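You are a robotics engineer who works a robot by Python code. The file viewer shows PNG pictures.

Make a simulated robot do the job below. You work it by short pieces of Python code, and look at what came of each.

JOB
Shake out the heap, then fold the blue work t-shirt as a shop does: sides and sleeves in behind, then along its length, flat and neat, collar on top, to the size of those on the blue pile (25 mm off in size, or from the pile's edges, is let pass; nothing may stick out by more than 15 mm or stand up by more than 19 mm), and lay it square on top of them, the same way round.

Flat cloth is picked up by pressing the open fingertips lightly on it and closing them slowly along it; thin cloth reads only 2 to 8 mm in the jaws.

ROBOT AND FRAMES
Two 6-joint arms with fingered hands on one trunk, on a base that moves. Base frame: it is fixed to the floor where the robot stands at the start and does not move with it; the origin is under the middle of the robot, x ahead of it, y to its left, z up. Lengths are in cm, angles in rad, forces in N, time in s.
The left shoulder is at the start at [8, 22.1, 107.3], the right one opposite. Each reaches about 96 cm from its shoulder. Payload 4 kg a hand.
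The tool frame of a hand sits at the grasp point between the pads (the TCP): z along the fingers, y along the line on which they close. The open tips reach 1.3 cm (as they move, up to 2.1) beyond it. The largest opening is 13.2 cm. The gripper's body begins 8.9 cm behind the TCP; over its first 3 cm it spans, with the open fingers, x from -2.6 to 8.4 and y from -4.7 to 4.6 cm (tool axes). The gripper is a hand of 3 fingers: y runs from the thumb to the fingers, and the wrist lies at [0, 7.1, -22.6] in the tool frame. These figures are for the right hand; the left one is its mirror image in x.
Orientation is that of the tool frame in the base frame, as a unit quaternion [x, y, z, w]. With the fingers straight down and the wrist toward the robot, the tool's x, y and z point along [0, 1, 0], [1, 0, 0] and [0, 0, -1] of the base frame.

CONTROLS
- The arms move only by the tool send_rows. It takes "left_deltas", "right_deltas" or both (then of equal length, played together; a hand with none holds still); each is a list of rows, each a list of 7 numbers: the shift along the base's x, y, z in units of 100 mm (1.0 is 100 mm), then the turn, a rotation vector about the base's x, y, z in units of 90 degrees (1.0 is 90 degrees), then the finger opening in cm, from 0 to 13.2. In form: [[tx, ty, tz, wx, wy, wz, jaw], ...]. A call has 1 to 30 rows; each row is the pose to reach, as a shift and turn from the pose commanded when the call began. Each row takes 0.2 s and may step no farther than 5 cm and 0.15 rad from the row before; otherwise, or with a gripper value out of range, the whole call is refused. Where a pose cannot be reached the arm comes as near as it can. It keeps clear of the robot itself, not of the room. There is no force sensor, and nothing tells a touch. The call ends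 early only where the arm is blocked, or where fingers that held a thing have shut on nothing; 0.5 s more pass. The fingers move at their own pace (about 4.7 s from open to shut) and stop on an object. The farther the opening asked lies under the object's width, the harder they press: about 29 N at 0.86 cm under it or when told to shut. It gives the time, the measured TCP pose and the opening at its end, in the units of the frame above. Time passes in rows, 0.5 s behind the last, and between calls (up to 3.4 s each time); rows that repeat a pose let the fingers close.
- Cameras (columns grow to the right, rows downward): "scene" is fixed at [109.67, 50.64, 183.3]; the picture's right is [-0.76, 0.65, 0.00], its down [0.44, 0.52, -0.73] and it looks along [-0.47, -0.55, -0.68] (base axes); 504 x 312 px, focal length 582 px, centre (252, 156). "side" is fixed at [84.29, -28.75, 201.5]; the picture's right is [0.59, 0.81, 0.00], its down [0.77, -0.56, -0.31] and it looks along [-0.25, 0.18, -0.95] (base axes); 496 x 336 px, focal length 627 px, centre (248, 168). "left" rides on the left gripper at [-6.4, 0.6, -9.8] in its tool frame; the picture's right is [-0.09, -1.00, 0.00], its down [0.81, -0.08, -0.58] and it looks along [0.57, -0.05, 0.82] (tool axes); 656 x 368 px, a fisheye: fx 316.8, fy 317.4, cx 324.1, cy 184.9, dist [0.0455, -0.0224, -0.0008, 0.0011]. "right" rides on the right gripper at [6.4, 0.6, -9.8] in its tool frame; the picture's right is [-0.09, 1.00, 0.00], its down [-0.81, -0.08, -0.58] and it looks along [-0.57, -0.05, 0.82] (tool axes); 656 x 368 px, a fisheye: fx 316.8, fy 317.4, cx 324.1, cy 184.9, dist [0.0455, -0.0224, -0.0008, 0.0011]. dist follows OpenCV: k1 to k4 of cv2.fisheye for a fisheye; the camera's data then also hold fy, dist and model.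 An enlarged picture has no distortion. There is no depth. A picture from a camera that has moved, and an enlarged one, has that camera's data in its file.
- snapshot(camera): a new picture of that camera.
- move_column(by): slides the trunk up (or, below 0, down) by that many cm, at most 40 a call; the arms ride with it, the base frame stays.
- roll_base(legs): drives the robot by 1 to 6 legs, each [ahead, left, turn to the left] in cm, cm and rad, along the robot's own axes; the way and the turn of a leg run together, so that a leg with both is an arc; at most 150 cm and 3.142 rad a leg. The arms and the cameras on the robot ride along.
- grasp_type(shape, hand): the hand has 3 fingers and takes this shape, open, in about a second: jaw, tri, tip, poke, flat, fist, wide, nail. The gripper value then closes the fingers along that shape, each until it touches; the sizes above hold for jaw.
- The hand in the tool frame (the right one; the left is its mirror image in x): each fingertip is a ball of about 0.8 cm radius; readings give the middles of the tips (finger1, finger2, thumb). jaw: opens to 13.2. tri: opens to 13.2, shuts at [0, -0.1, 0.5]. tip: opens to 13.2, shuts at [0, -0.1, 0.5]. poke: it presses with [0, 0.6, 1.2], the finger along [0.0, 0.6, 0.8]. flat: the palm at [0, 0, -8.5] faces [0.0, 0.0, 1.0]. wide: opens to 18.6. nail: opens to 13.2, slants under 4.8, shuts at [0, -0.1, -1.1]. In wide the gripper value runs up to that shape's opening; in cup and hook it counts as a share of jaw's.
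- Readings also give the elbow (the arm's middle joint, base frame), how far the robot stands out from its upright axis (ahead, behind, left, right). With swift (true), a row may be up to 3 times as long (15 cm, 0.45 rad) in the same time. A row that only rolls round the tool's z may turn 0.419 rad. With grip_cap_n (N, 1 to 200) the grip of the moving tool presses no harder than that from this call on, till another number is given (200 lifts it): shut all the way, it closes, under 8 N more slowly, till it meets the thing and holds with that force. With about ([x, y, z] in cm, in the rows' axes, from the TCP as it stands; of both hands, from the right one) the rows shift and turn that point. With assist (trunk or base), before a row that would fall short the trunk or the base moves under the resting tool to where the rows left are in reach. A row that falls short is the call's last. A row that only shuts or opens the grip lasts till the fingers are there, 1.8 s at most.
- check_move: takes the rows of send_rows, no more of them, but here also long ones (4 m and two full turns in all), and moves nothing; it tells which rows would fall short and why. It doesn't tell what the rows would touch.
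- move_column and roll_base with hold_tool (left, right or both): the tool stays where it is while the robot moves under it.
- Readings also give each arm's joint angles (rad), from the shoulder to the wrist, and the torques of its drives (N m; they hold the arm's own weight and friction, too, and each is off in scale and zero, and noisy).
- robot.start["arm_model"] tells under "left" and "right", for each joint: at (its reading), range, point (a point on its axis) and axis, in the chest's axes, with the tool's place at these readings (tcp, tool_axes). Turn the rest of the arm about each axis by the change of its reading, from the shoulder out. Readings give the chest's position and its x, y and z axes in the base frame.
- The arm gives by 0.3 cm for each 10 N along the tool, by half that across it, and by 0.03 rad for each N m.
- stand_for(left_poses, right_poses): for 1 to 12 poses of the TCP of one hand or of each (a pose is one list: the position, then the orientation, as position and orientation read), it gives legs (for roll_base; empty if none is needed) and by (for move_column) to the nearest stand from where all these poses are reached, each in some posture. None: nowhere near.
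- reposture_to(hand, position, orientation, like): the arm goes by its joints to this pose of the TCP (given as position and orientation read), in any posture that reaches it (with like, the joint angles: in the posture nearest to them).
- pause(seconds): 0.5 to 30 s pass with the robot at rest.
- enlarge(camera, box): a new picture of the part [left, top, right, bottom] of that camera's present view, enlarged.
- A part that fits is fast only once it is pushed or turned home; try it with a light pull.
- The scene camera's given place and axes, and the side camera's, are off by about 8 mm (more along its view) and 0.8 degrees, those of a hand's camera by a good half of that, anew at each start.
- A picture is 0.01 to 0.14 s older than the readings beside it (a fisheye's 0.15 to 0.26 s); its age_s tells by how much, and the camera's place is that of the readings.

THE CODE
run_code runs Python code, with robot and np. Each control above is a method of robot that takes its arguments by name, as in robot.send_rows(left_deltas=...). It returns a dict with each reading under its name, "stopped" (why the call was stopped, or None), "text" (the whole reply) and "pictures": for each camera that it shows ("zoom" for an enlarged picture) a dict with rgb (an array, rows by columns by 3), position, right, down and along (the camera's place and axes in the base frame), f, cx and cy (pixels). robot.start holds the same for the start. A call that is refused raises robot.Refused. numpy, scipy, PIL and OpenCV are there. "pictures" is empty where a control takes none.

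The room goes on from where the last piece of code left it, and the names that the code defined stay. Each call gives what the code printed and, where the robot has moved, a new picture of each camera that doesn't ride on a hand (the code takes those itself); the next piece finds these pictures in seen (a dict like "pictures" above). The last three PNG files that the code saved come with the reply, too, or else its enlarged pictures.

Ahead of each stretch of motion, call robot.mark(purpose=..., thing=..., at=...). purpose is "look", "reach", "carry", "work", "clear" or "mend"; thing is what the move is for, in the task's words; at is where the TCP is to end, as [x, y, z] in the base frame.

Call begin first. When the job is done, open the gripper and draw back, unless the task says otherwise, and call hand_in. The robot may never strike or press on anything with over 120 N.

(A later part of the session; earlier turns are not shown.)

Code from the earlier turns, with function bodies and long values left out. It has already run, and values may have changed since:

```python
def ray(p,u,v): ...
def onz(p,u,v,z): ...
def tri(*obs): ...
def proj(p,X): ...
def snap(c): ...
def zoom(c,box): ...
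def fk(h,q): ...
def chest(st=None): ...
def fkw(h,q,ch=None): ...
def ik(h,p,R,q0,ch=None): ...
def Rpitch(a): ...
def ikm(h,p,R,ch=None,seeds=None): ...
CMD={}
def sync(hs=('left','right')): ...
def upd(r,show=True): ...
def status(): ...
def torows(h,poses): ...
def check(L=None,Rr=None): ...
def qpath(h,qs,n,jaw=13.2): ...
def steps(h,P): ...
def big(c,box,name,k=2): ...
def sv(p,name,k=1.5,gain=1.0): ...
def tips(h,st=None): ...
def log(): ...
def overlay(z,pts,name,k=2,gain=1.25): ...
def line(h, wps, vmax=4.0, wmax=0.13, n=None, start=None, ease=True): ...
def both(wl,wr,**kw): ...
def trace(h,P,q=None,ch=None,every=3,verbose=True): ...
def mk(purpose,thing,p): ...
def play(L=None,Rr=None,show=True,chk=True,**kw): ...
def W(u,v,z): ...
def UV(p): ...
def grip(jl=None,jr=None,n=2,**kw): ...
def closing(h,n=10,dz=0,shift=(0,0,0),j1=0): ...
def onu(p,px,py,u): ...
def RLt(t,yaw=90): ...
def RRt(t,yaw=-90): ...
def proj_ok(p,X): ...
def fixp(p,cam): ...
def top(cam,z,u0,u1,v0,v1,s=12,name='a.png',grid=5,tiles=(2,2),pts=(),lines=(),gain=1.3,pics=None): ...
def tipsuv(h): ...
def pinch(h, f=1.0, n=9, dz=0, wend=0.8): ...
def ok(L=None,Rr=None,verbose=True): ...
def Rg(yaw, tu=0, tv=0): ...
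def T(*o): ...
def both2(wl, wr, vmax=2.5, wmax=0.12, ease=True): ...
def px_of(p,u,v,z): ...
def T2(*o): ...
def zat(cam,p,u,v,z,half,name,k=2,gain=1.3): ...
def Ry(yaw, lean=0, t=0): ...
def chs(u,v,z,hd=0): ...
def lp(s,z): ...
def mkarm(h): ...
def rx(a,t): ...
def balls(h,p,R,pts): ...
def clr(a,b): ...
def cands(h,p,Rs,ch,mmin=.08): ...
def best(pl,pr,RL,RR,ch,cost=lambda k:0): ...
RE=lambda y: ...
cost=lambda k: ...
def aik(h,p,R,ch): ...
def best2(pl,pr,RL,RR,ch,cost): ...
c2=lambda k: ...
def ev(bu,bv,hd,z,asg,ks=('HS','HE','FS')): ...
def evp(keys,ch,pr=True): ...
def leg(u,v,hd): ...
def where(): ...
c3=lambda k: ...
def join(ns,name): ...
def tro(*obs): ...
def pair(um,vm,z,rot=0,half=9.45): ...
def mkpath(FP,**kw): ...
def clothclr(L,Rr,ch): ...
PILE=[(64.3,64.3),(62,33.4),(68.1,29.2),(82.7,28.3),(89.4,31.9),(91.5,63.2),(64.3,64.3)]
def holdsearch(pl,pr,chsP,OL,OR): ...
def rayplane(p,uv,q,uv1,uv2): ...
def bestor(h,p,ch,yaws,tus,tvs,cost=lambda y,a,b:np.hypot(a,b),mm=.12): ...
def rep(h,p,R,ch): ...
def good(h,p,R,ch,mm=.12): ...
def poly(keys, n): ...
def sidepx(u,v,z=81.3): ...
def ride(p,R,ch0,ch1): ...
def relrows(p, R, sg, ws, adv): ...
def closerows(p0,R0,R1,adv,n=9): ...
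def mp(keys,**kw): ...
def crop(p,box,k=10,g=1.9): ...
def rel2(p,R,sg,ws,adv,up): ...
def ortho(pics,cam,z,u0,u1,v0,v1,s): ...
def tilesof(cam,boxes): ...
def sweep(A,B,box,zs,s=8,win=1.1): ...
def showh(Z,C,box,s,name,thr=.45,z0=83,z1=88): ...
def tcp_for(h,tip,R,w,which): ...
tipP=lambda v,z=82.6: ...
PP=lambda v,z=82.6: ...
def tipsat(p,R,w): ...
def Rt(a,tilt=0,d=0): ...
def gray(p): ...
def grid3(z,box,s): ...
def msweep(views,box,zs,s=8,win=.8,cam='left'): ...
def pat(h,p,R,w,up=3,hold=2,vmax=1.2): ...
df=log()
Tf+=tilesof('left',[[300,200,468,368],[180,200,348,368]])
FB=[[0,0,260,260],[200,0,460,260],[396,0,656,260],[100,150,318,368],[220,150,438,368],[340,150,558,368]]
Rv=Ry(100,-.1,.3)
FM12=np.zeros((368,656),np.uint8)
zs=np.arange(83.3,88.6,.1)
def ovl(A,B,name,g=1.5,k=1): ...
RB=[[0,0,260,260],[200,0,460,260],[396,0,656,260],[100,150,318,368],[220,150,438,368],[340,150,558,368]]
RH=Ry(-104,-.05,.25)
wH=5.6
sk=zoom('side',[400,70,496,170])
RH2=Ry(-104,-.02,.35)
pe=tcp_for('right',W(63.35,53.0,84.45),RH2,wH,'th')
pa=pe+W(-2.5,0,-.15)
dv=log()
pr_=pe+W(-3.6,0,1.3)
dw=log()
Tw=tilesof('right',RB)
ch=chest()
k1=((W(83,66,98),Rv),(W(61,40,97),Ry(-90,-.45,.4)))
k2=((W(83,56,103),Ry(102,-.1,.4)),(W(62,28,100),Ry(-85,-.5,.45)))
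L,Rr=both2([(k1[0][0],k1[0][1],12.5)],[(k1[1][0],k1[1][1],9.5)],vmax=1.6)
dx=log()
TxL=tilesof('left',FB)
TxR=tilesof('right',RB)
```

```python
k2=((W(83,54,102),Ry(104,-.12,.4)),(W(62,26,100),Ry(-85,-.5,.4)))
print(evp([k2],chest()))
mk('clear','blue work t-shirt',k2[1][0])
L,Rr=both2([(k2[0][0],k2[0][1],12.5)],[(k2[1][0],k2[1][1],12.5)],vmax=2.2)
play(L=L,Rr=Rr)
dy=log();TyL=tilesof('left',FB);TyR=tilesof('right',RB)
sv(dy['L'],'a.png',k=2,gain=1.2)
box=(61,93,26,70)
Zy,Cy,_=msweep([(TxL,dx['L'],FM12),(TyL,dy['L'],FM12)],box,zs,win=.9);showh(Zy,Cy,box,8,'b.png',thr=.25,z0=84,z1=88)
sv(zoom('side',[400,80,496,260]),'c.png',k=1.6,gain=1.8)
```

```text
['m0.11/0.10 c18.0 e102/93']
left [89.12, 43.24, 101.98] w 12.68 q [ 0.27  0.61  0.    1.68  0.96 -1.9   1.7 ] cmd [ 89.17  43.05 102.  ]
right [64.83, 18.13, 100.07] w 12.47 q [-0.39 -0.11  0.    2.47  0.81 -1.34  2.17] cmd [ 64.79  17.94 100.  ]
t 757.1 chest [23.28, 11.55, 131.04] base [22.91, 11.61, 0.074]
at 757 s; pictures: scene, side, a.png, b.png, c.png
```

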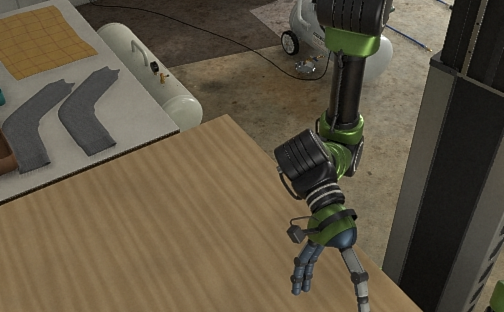

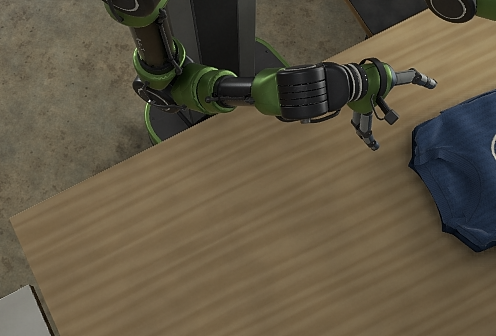

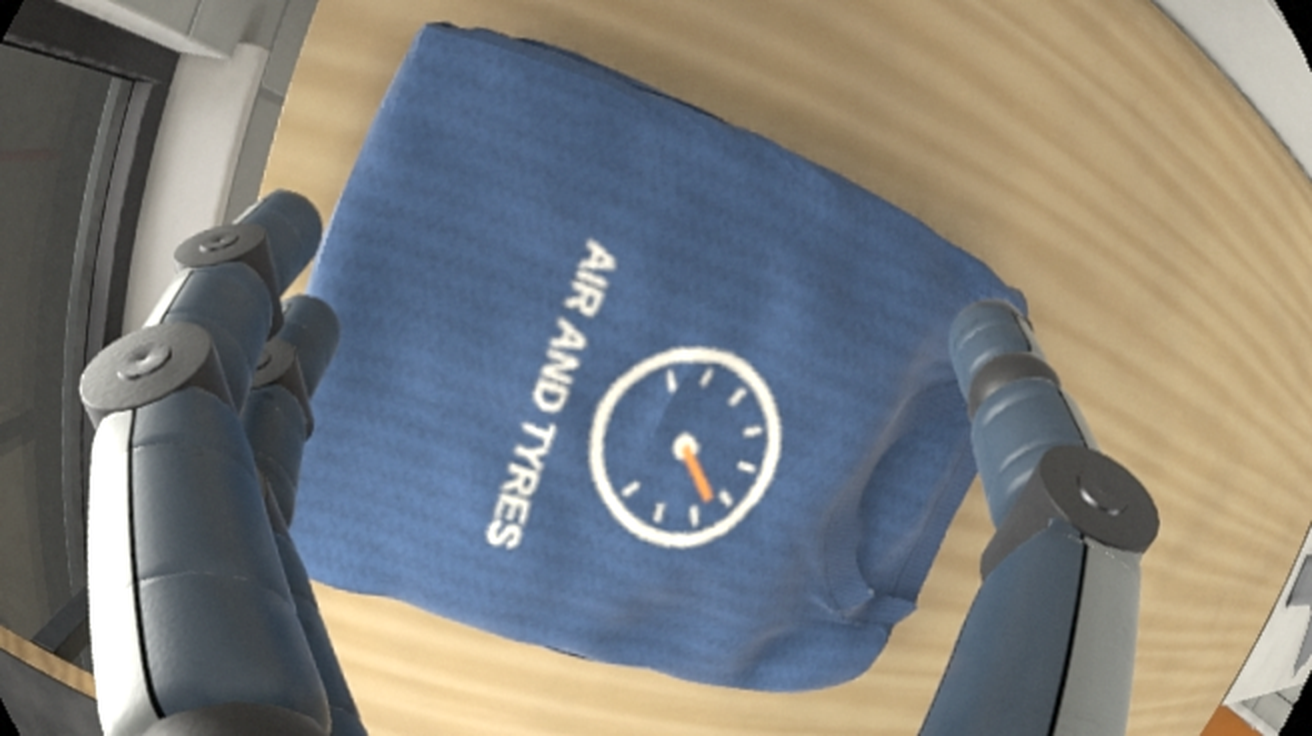

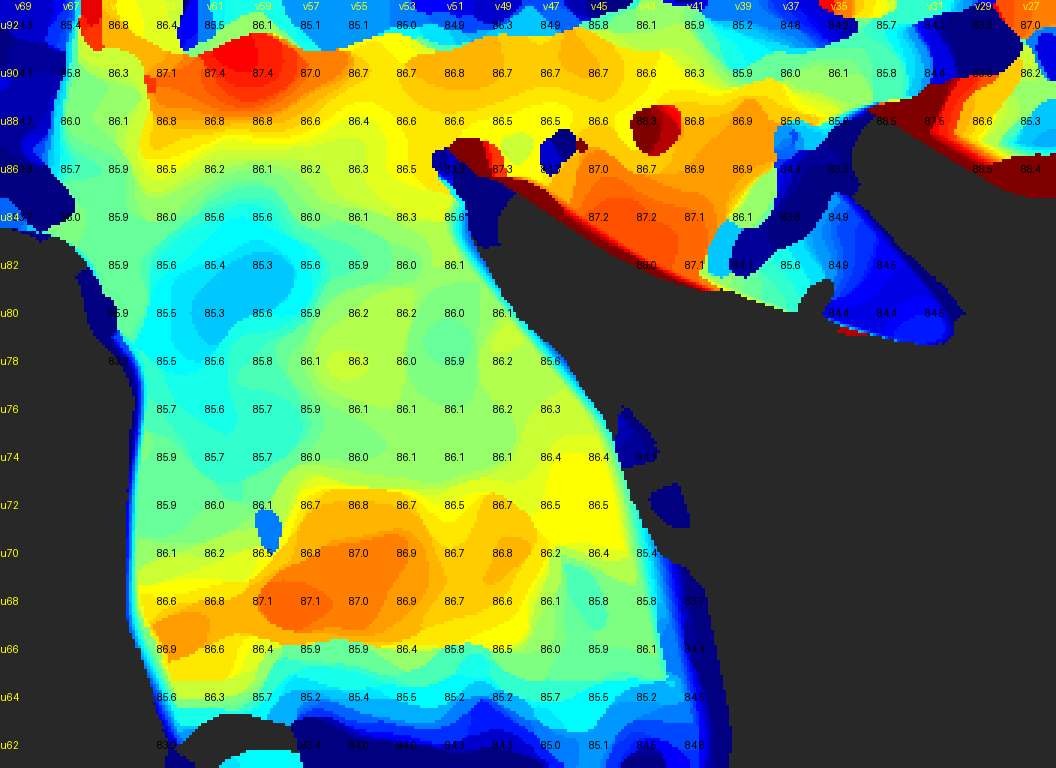

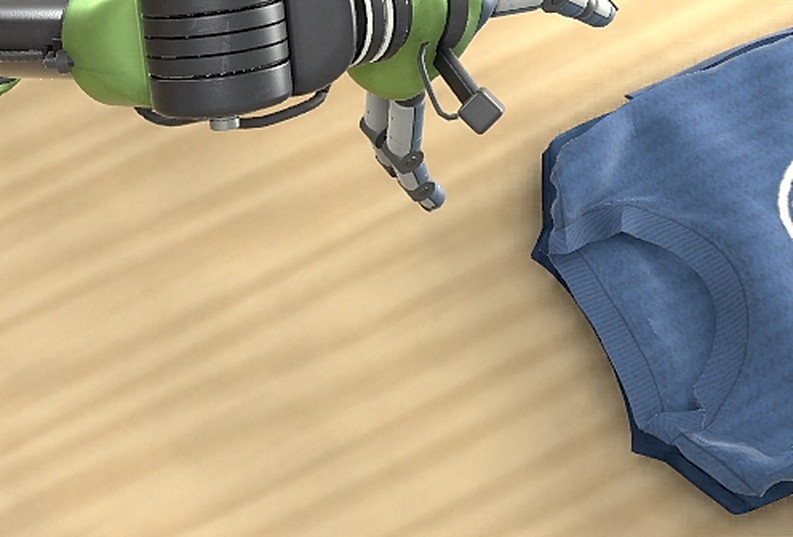

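```python
print(UV(np.array(df['L']['position'])),UV(np.array(dy['L']['position'])))
top('left',84.3,86,96,28,68,s=32,name='a.png',lines=[PILE],grid=1,pics=Tf,gain=2.0)
ZZ=tilesof('left',[[200,0,300,70],[280,10,380,90],[360,40,460,130],[440,90,540,180]])
top('left',84.3,86,96,28,68,s=32,name='b.png',lines=[PILE],grid=1,pics=TyL+ZZ,gain=2.0)
top('right',84.3,57,76,24,70,s=28,name='c.png',lines=[PILE],grid=1,pics=TxR,gain=1.6)
```

```text
[ 92.9   43.94 100.11] [ 84.45  56.48 113.34]
at 757 s; pictures: a.png, b.png, c.png
```

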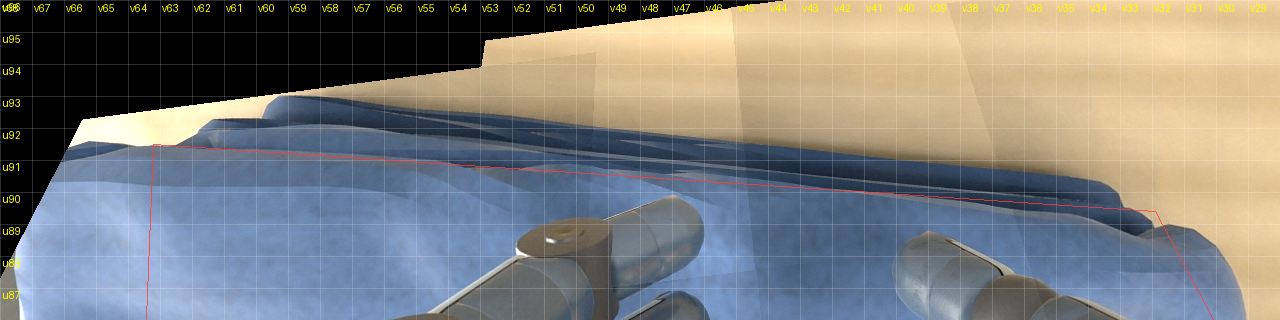

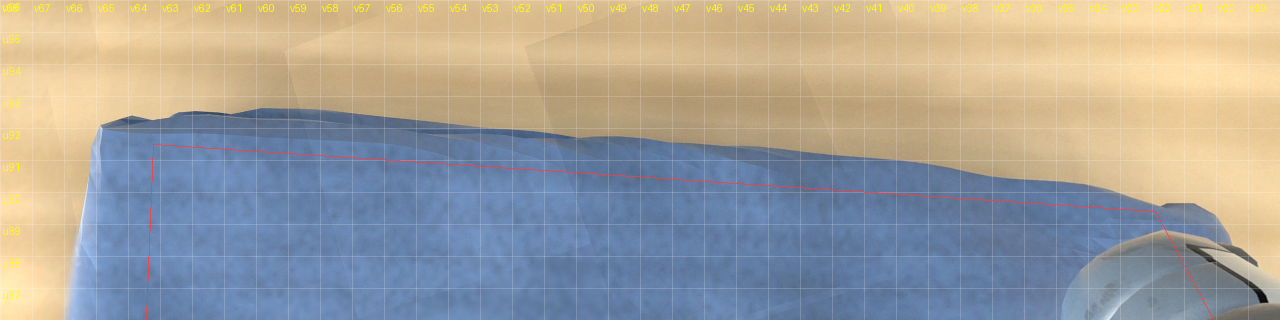

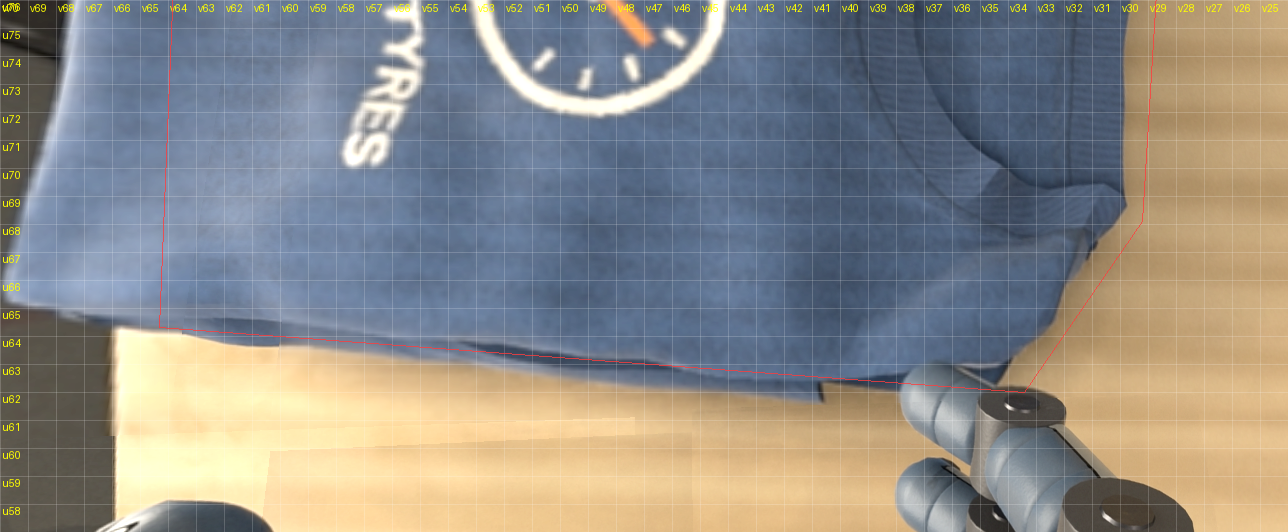

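```python
RLo=Ry(86,0,.15)
pp=tcp_for('left',W(89.9,59.3,85.9),RLo,12.6,'fm')
print(tipsat(pp,RLo,12.6))
print(evp([((p,RLo),(CMD['right'][0],CMD['right'][1])) for p in (pp+[0,0,3],pp)],chest()))
mk('work','blue work t-shirt',pp)
play(L=line('left',[(pp+[0,0,2.6],RLo,12.5)],vmax=2.2)+line('left',[(pp,None,None),(pp,None,None)],vmax=1.0,ease=False,start=[pp+[0,0,2.6],RLo,12.5]))
print(np.round(tipsuv('left'),2).tolist())
dz_=log();sv(dz_['L'],'a.png',k=2,gain=1.2)
```

```text
[[88.72 59.38 85.72]
 [91.08 59.22 86.08]
 [88.89 45.14 86.  ]]
['m0.15/0.10 c14.8 e109/93', 'm0.22/0.10 c14.8 e109/93']
left [95.23, 40.71, 86.47] w 12.56 q [ 0.15  0.86  0.    0.81  0.71 -1.8   1.22] cmd [95.23 40.49 86.39]
right [64.82, 18.15, 100.02] w 12.47 q [-0.39 -0.12  0.    2.47  0.81 -1.34  2.17] cmd [ 64.79  17.94 100.  ]
t 760.3 chest [23.33, 11.54, 131.04] base [22.91, 11.6, 0.074]
[[91.05, 59.37, 86.02], [88.71, 59.55, 85.68], [88.85, 45.26, 86.11]]
at 761 s; pictures: scene, side, a.png
```

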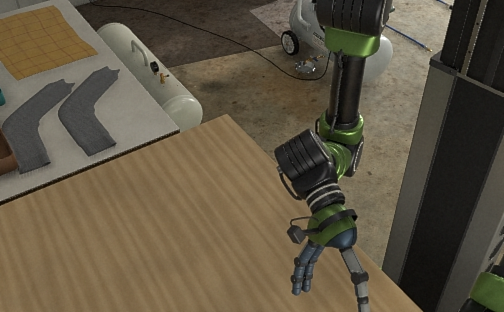

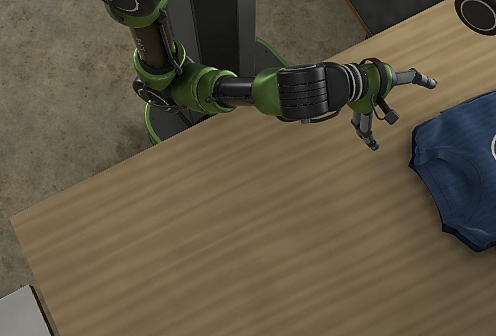

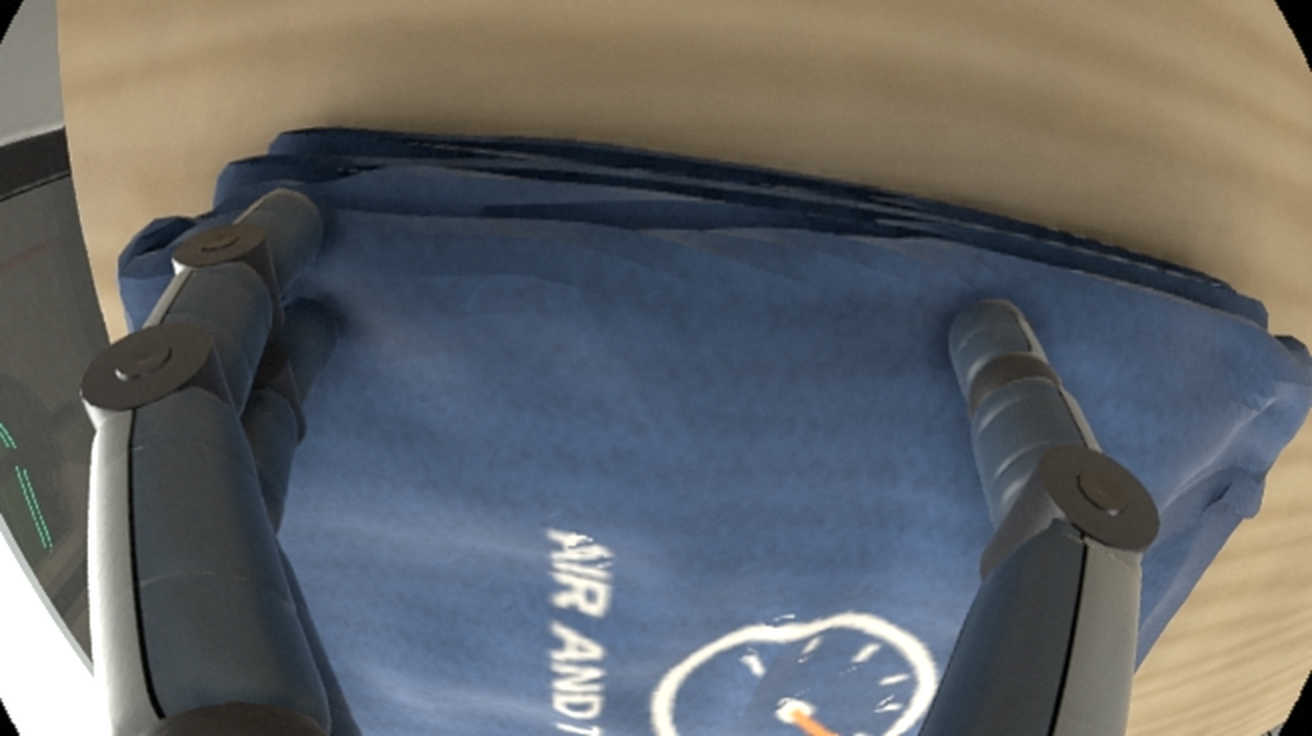

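```python
pend=W(80,70,102)
print(evp([((pend,Ry(108,-.15,.45)),(CMD['right'][0],CMD['right'][1]))],chest()))
mk('clear','blue work t-shirt',pend)
play(L=line('left',[(pp+[0,0,3],None,None),(W(84,56,98),Rv,None)],vmax=2.2),show=False)
d1_=log();T1_=tilesof('left',FB)
play(L=line('left',[(pend,Ry(108,-.15,.45),None)],vmax=2.5))
d2_=log();T2_=tilesof('left',FB)
Zy,Cy,_=msweep([(T1_,d1_['L'],FM12),(T2_,d2_['L'],FM12)],box,zs,win=.9);showh(Zy,Cy,box,8,'b.png',thr=.25,z0=84,z1=88)
sv(d1_['L'],'a.png',k=2,gain=1.2);sv(d2_['L'],'c.png',k=2,gain=1.2)
```

```text
['m0.08/0.10 c24.8 e105/93']
left [88.23, 59.53, 101.98] w 12.68 q [ 0.55  0.72  0.    1.45  1.04 -1.93  1.48] cmd [ 88.22  59.3  102.  ]
right [64.81, 18.21, 100.01] w 12.47 q [-0.39 -0.11  0.    2.47  0.81 -1.34  2.17] cmd [ 64.79  17.94 100.  ]
t 765.2 chest [23.29, 11.62, 131.03] base [22.91, 11.61, 0.074]
at 765 s; pictures: scene, side, b.png, a.png, c.png
```

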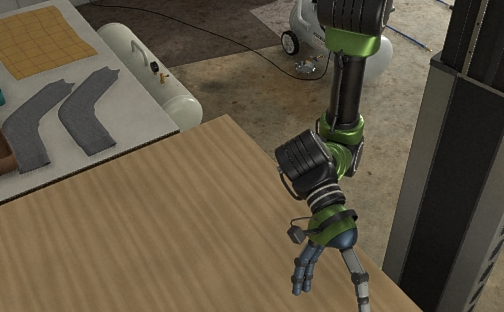

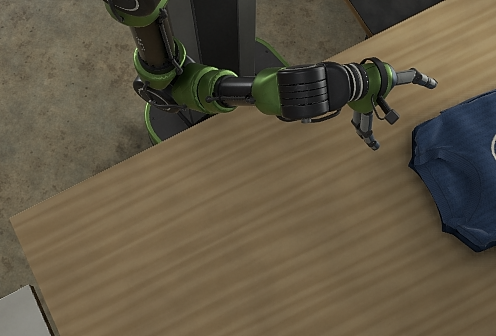

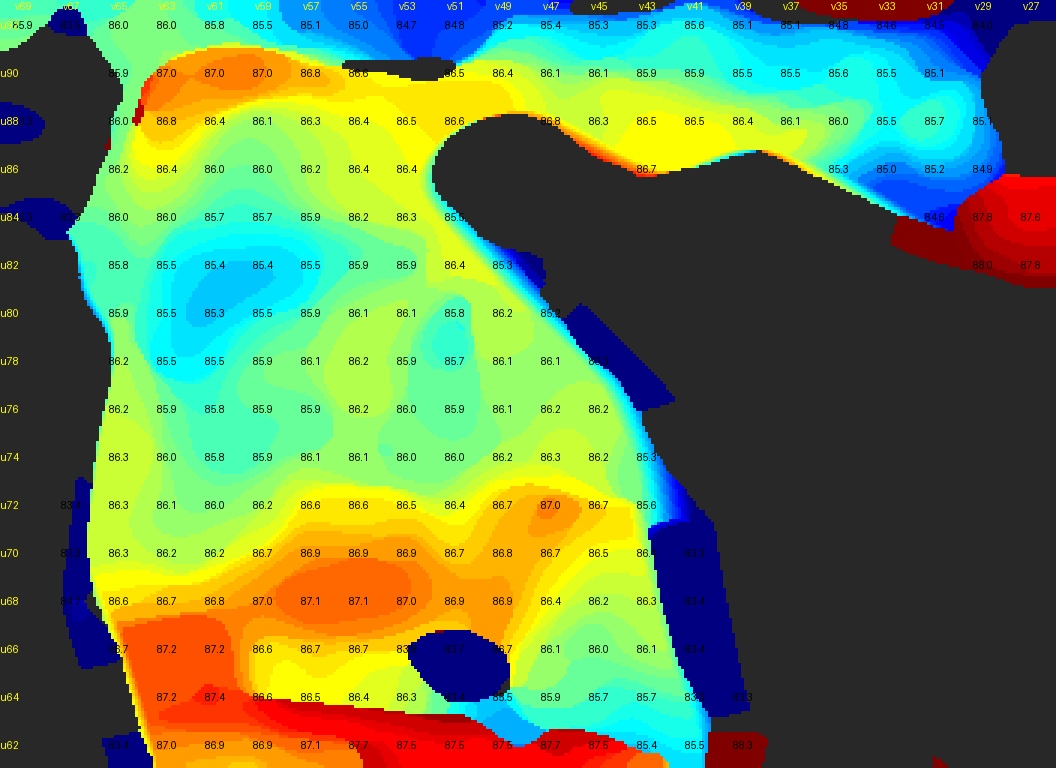

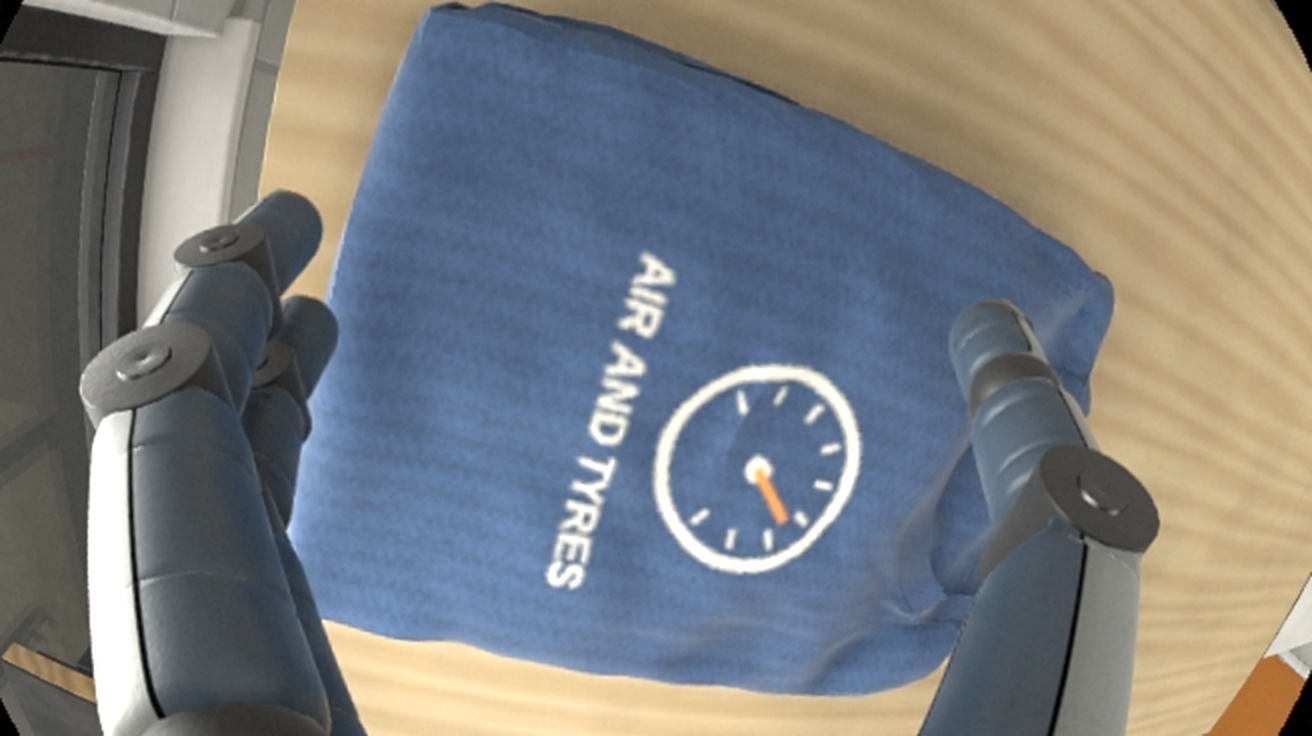

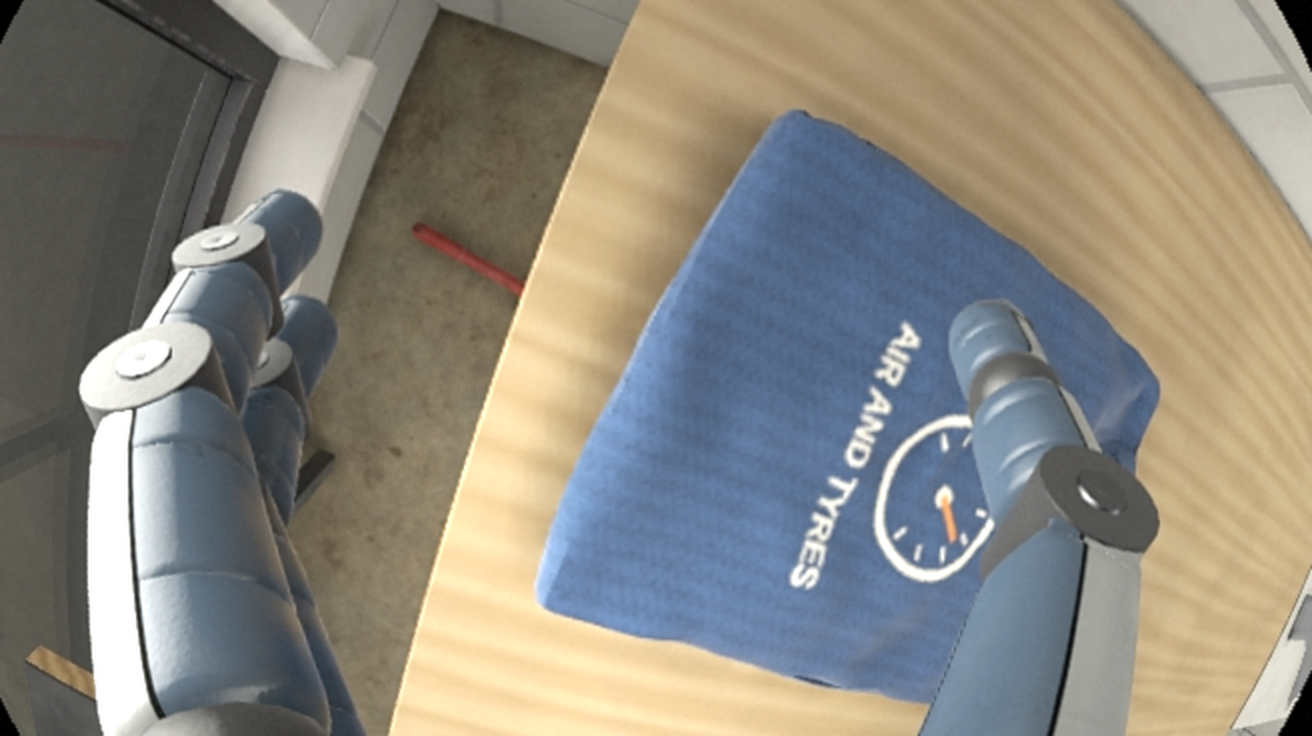

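Request:
hand_in()

```text
Handed in.
```

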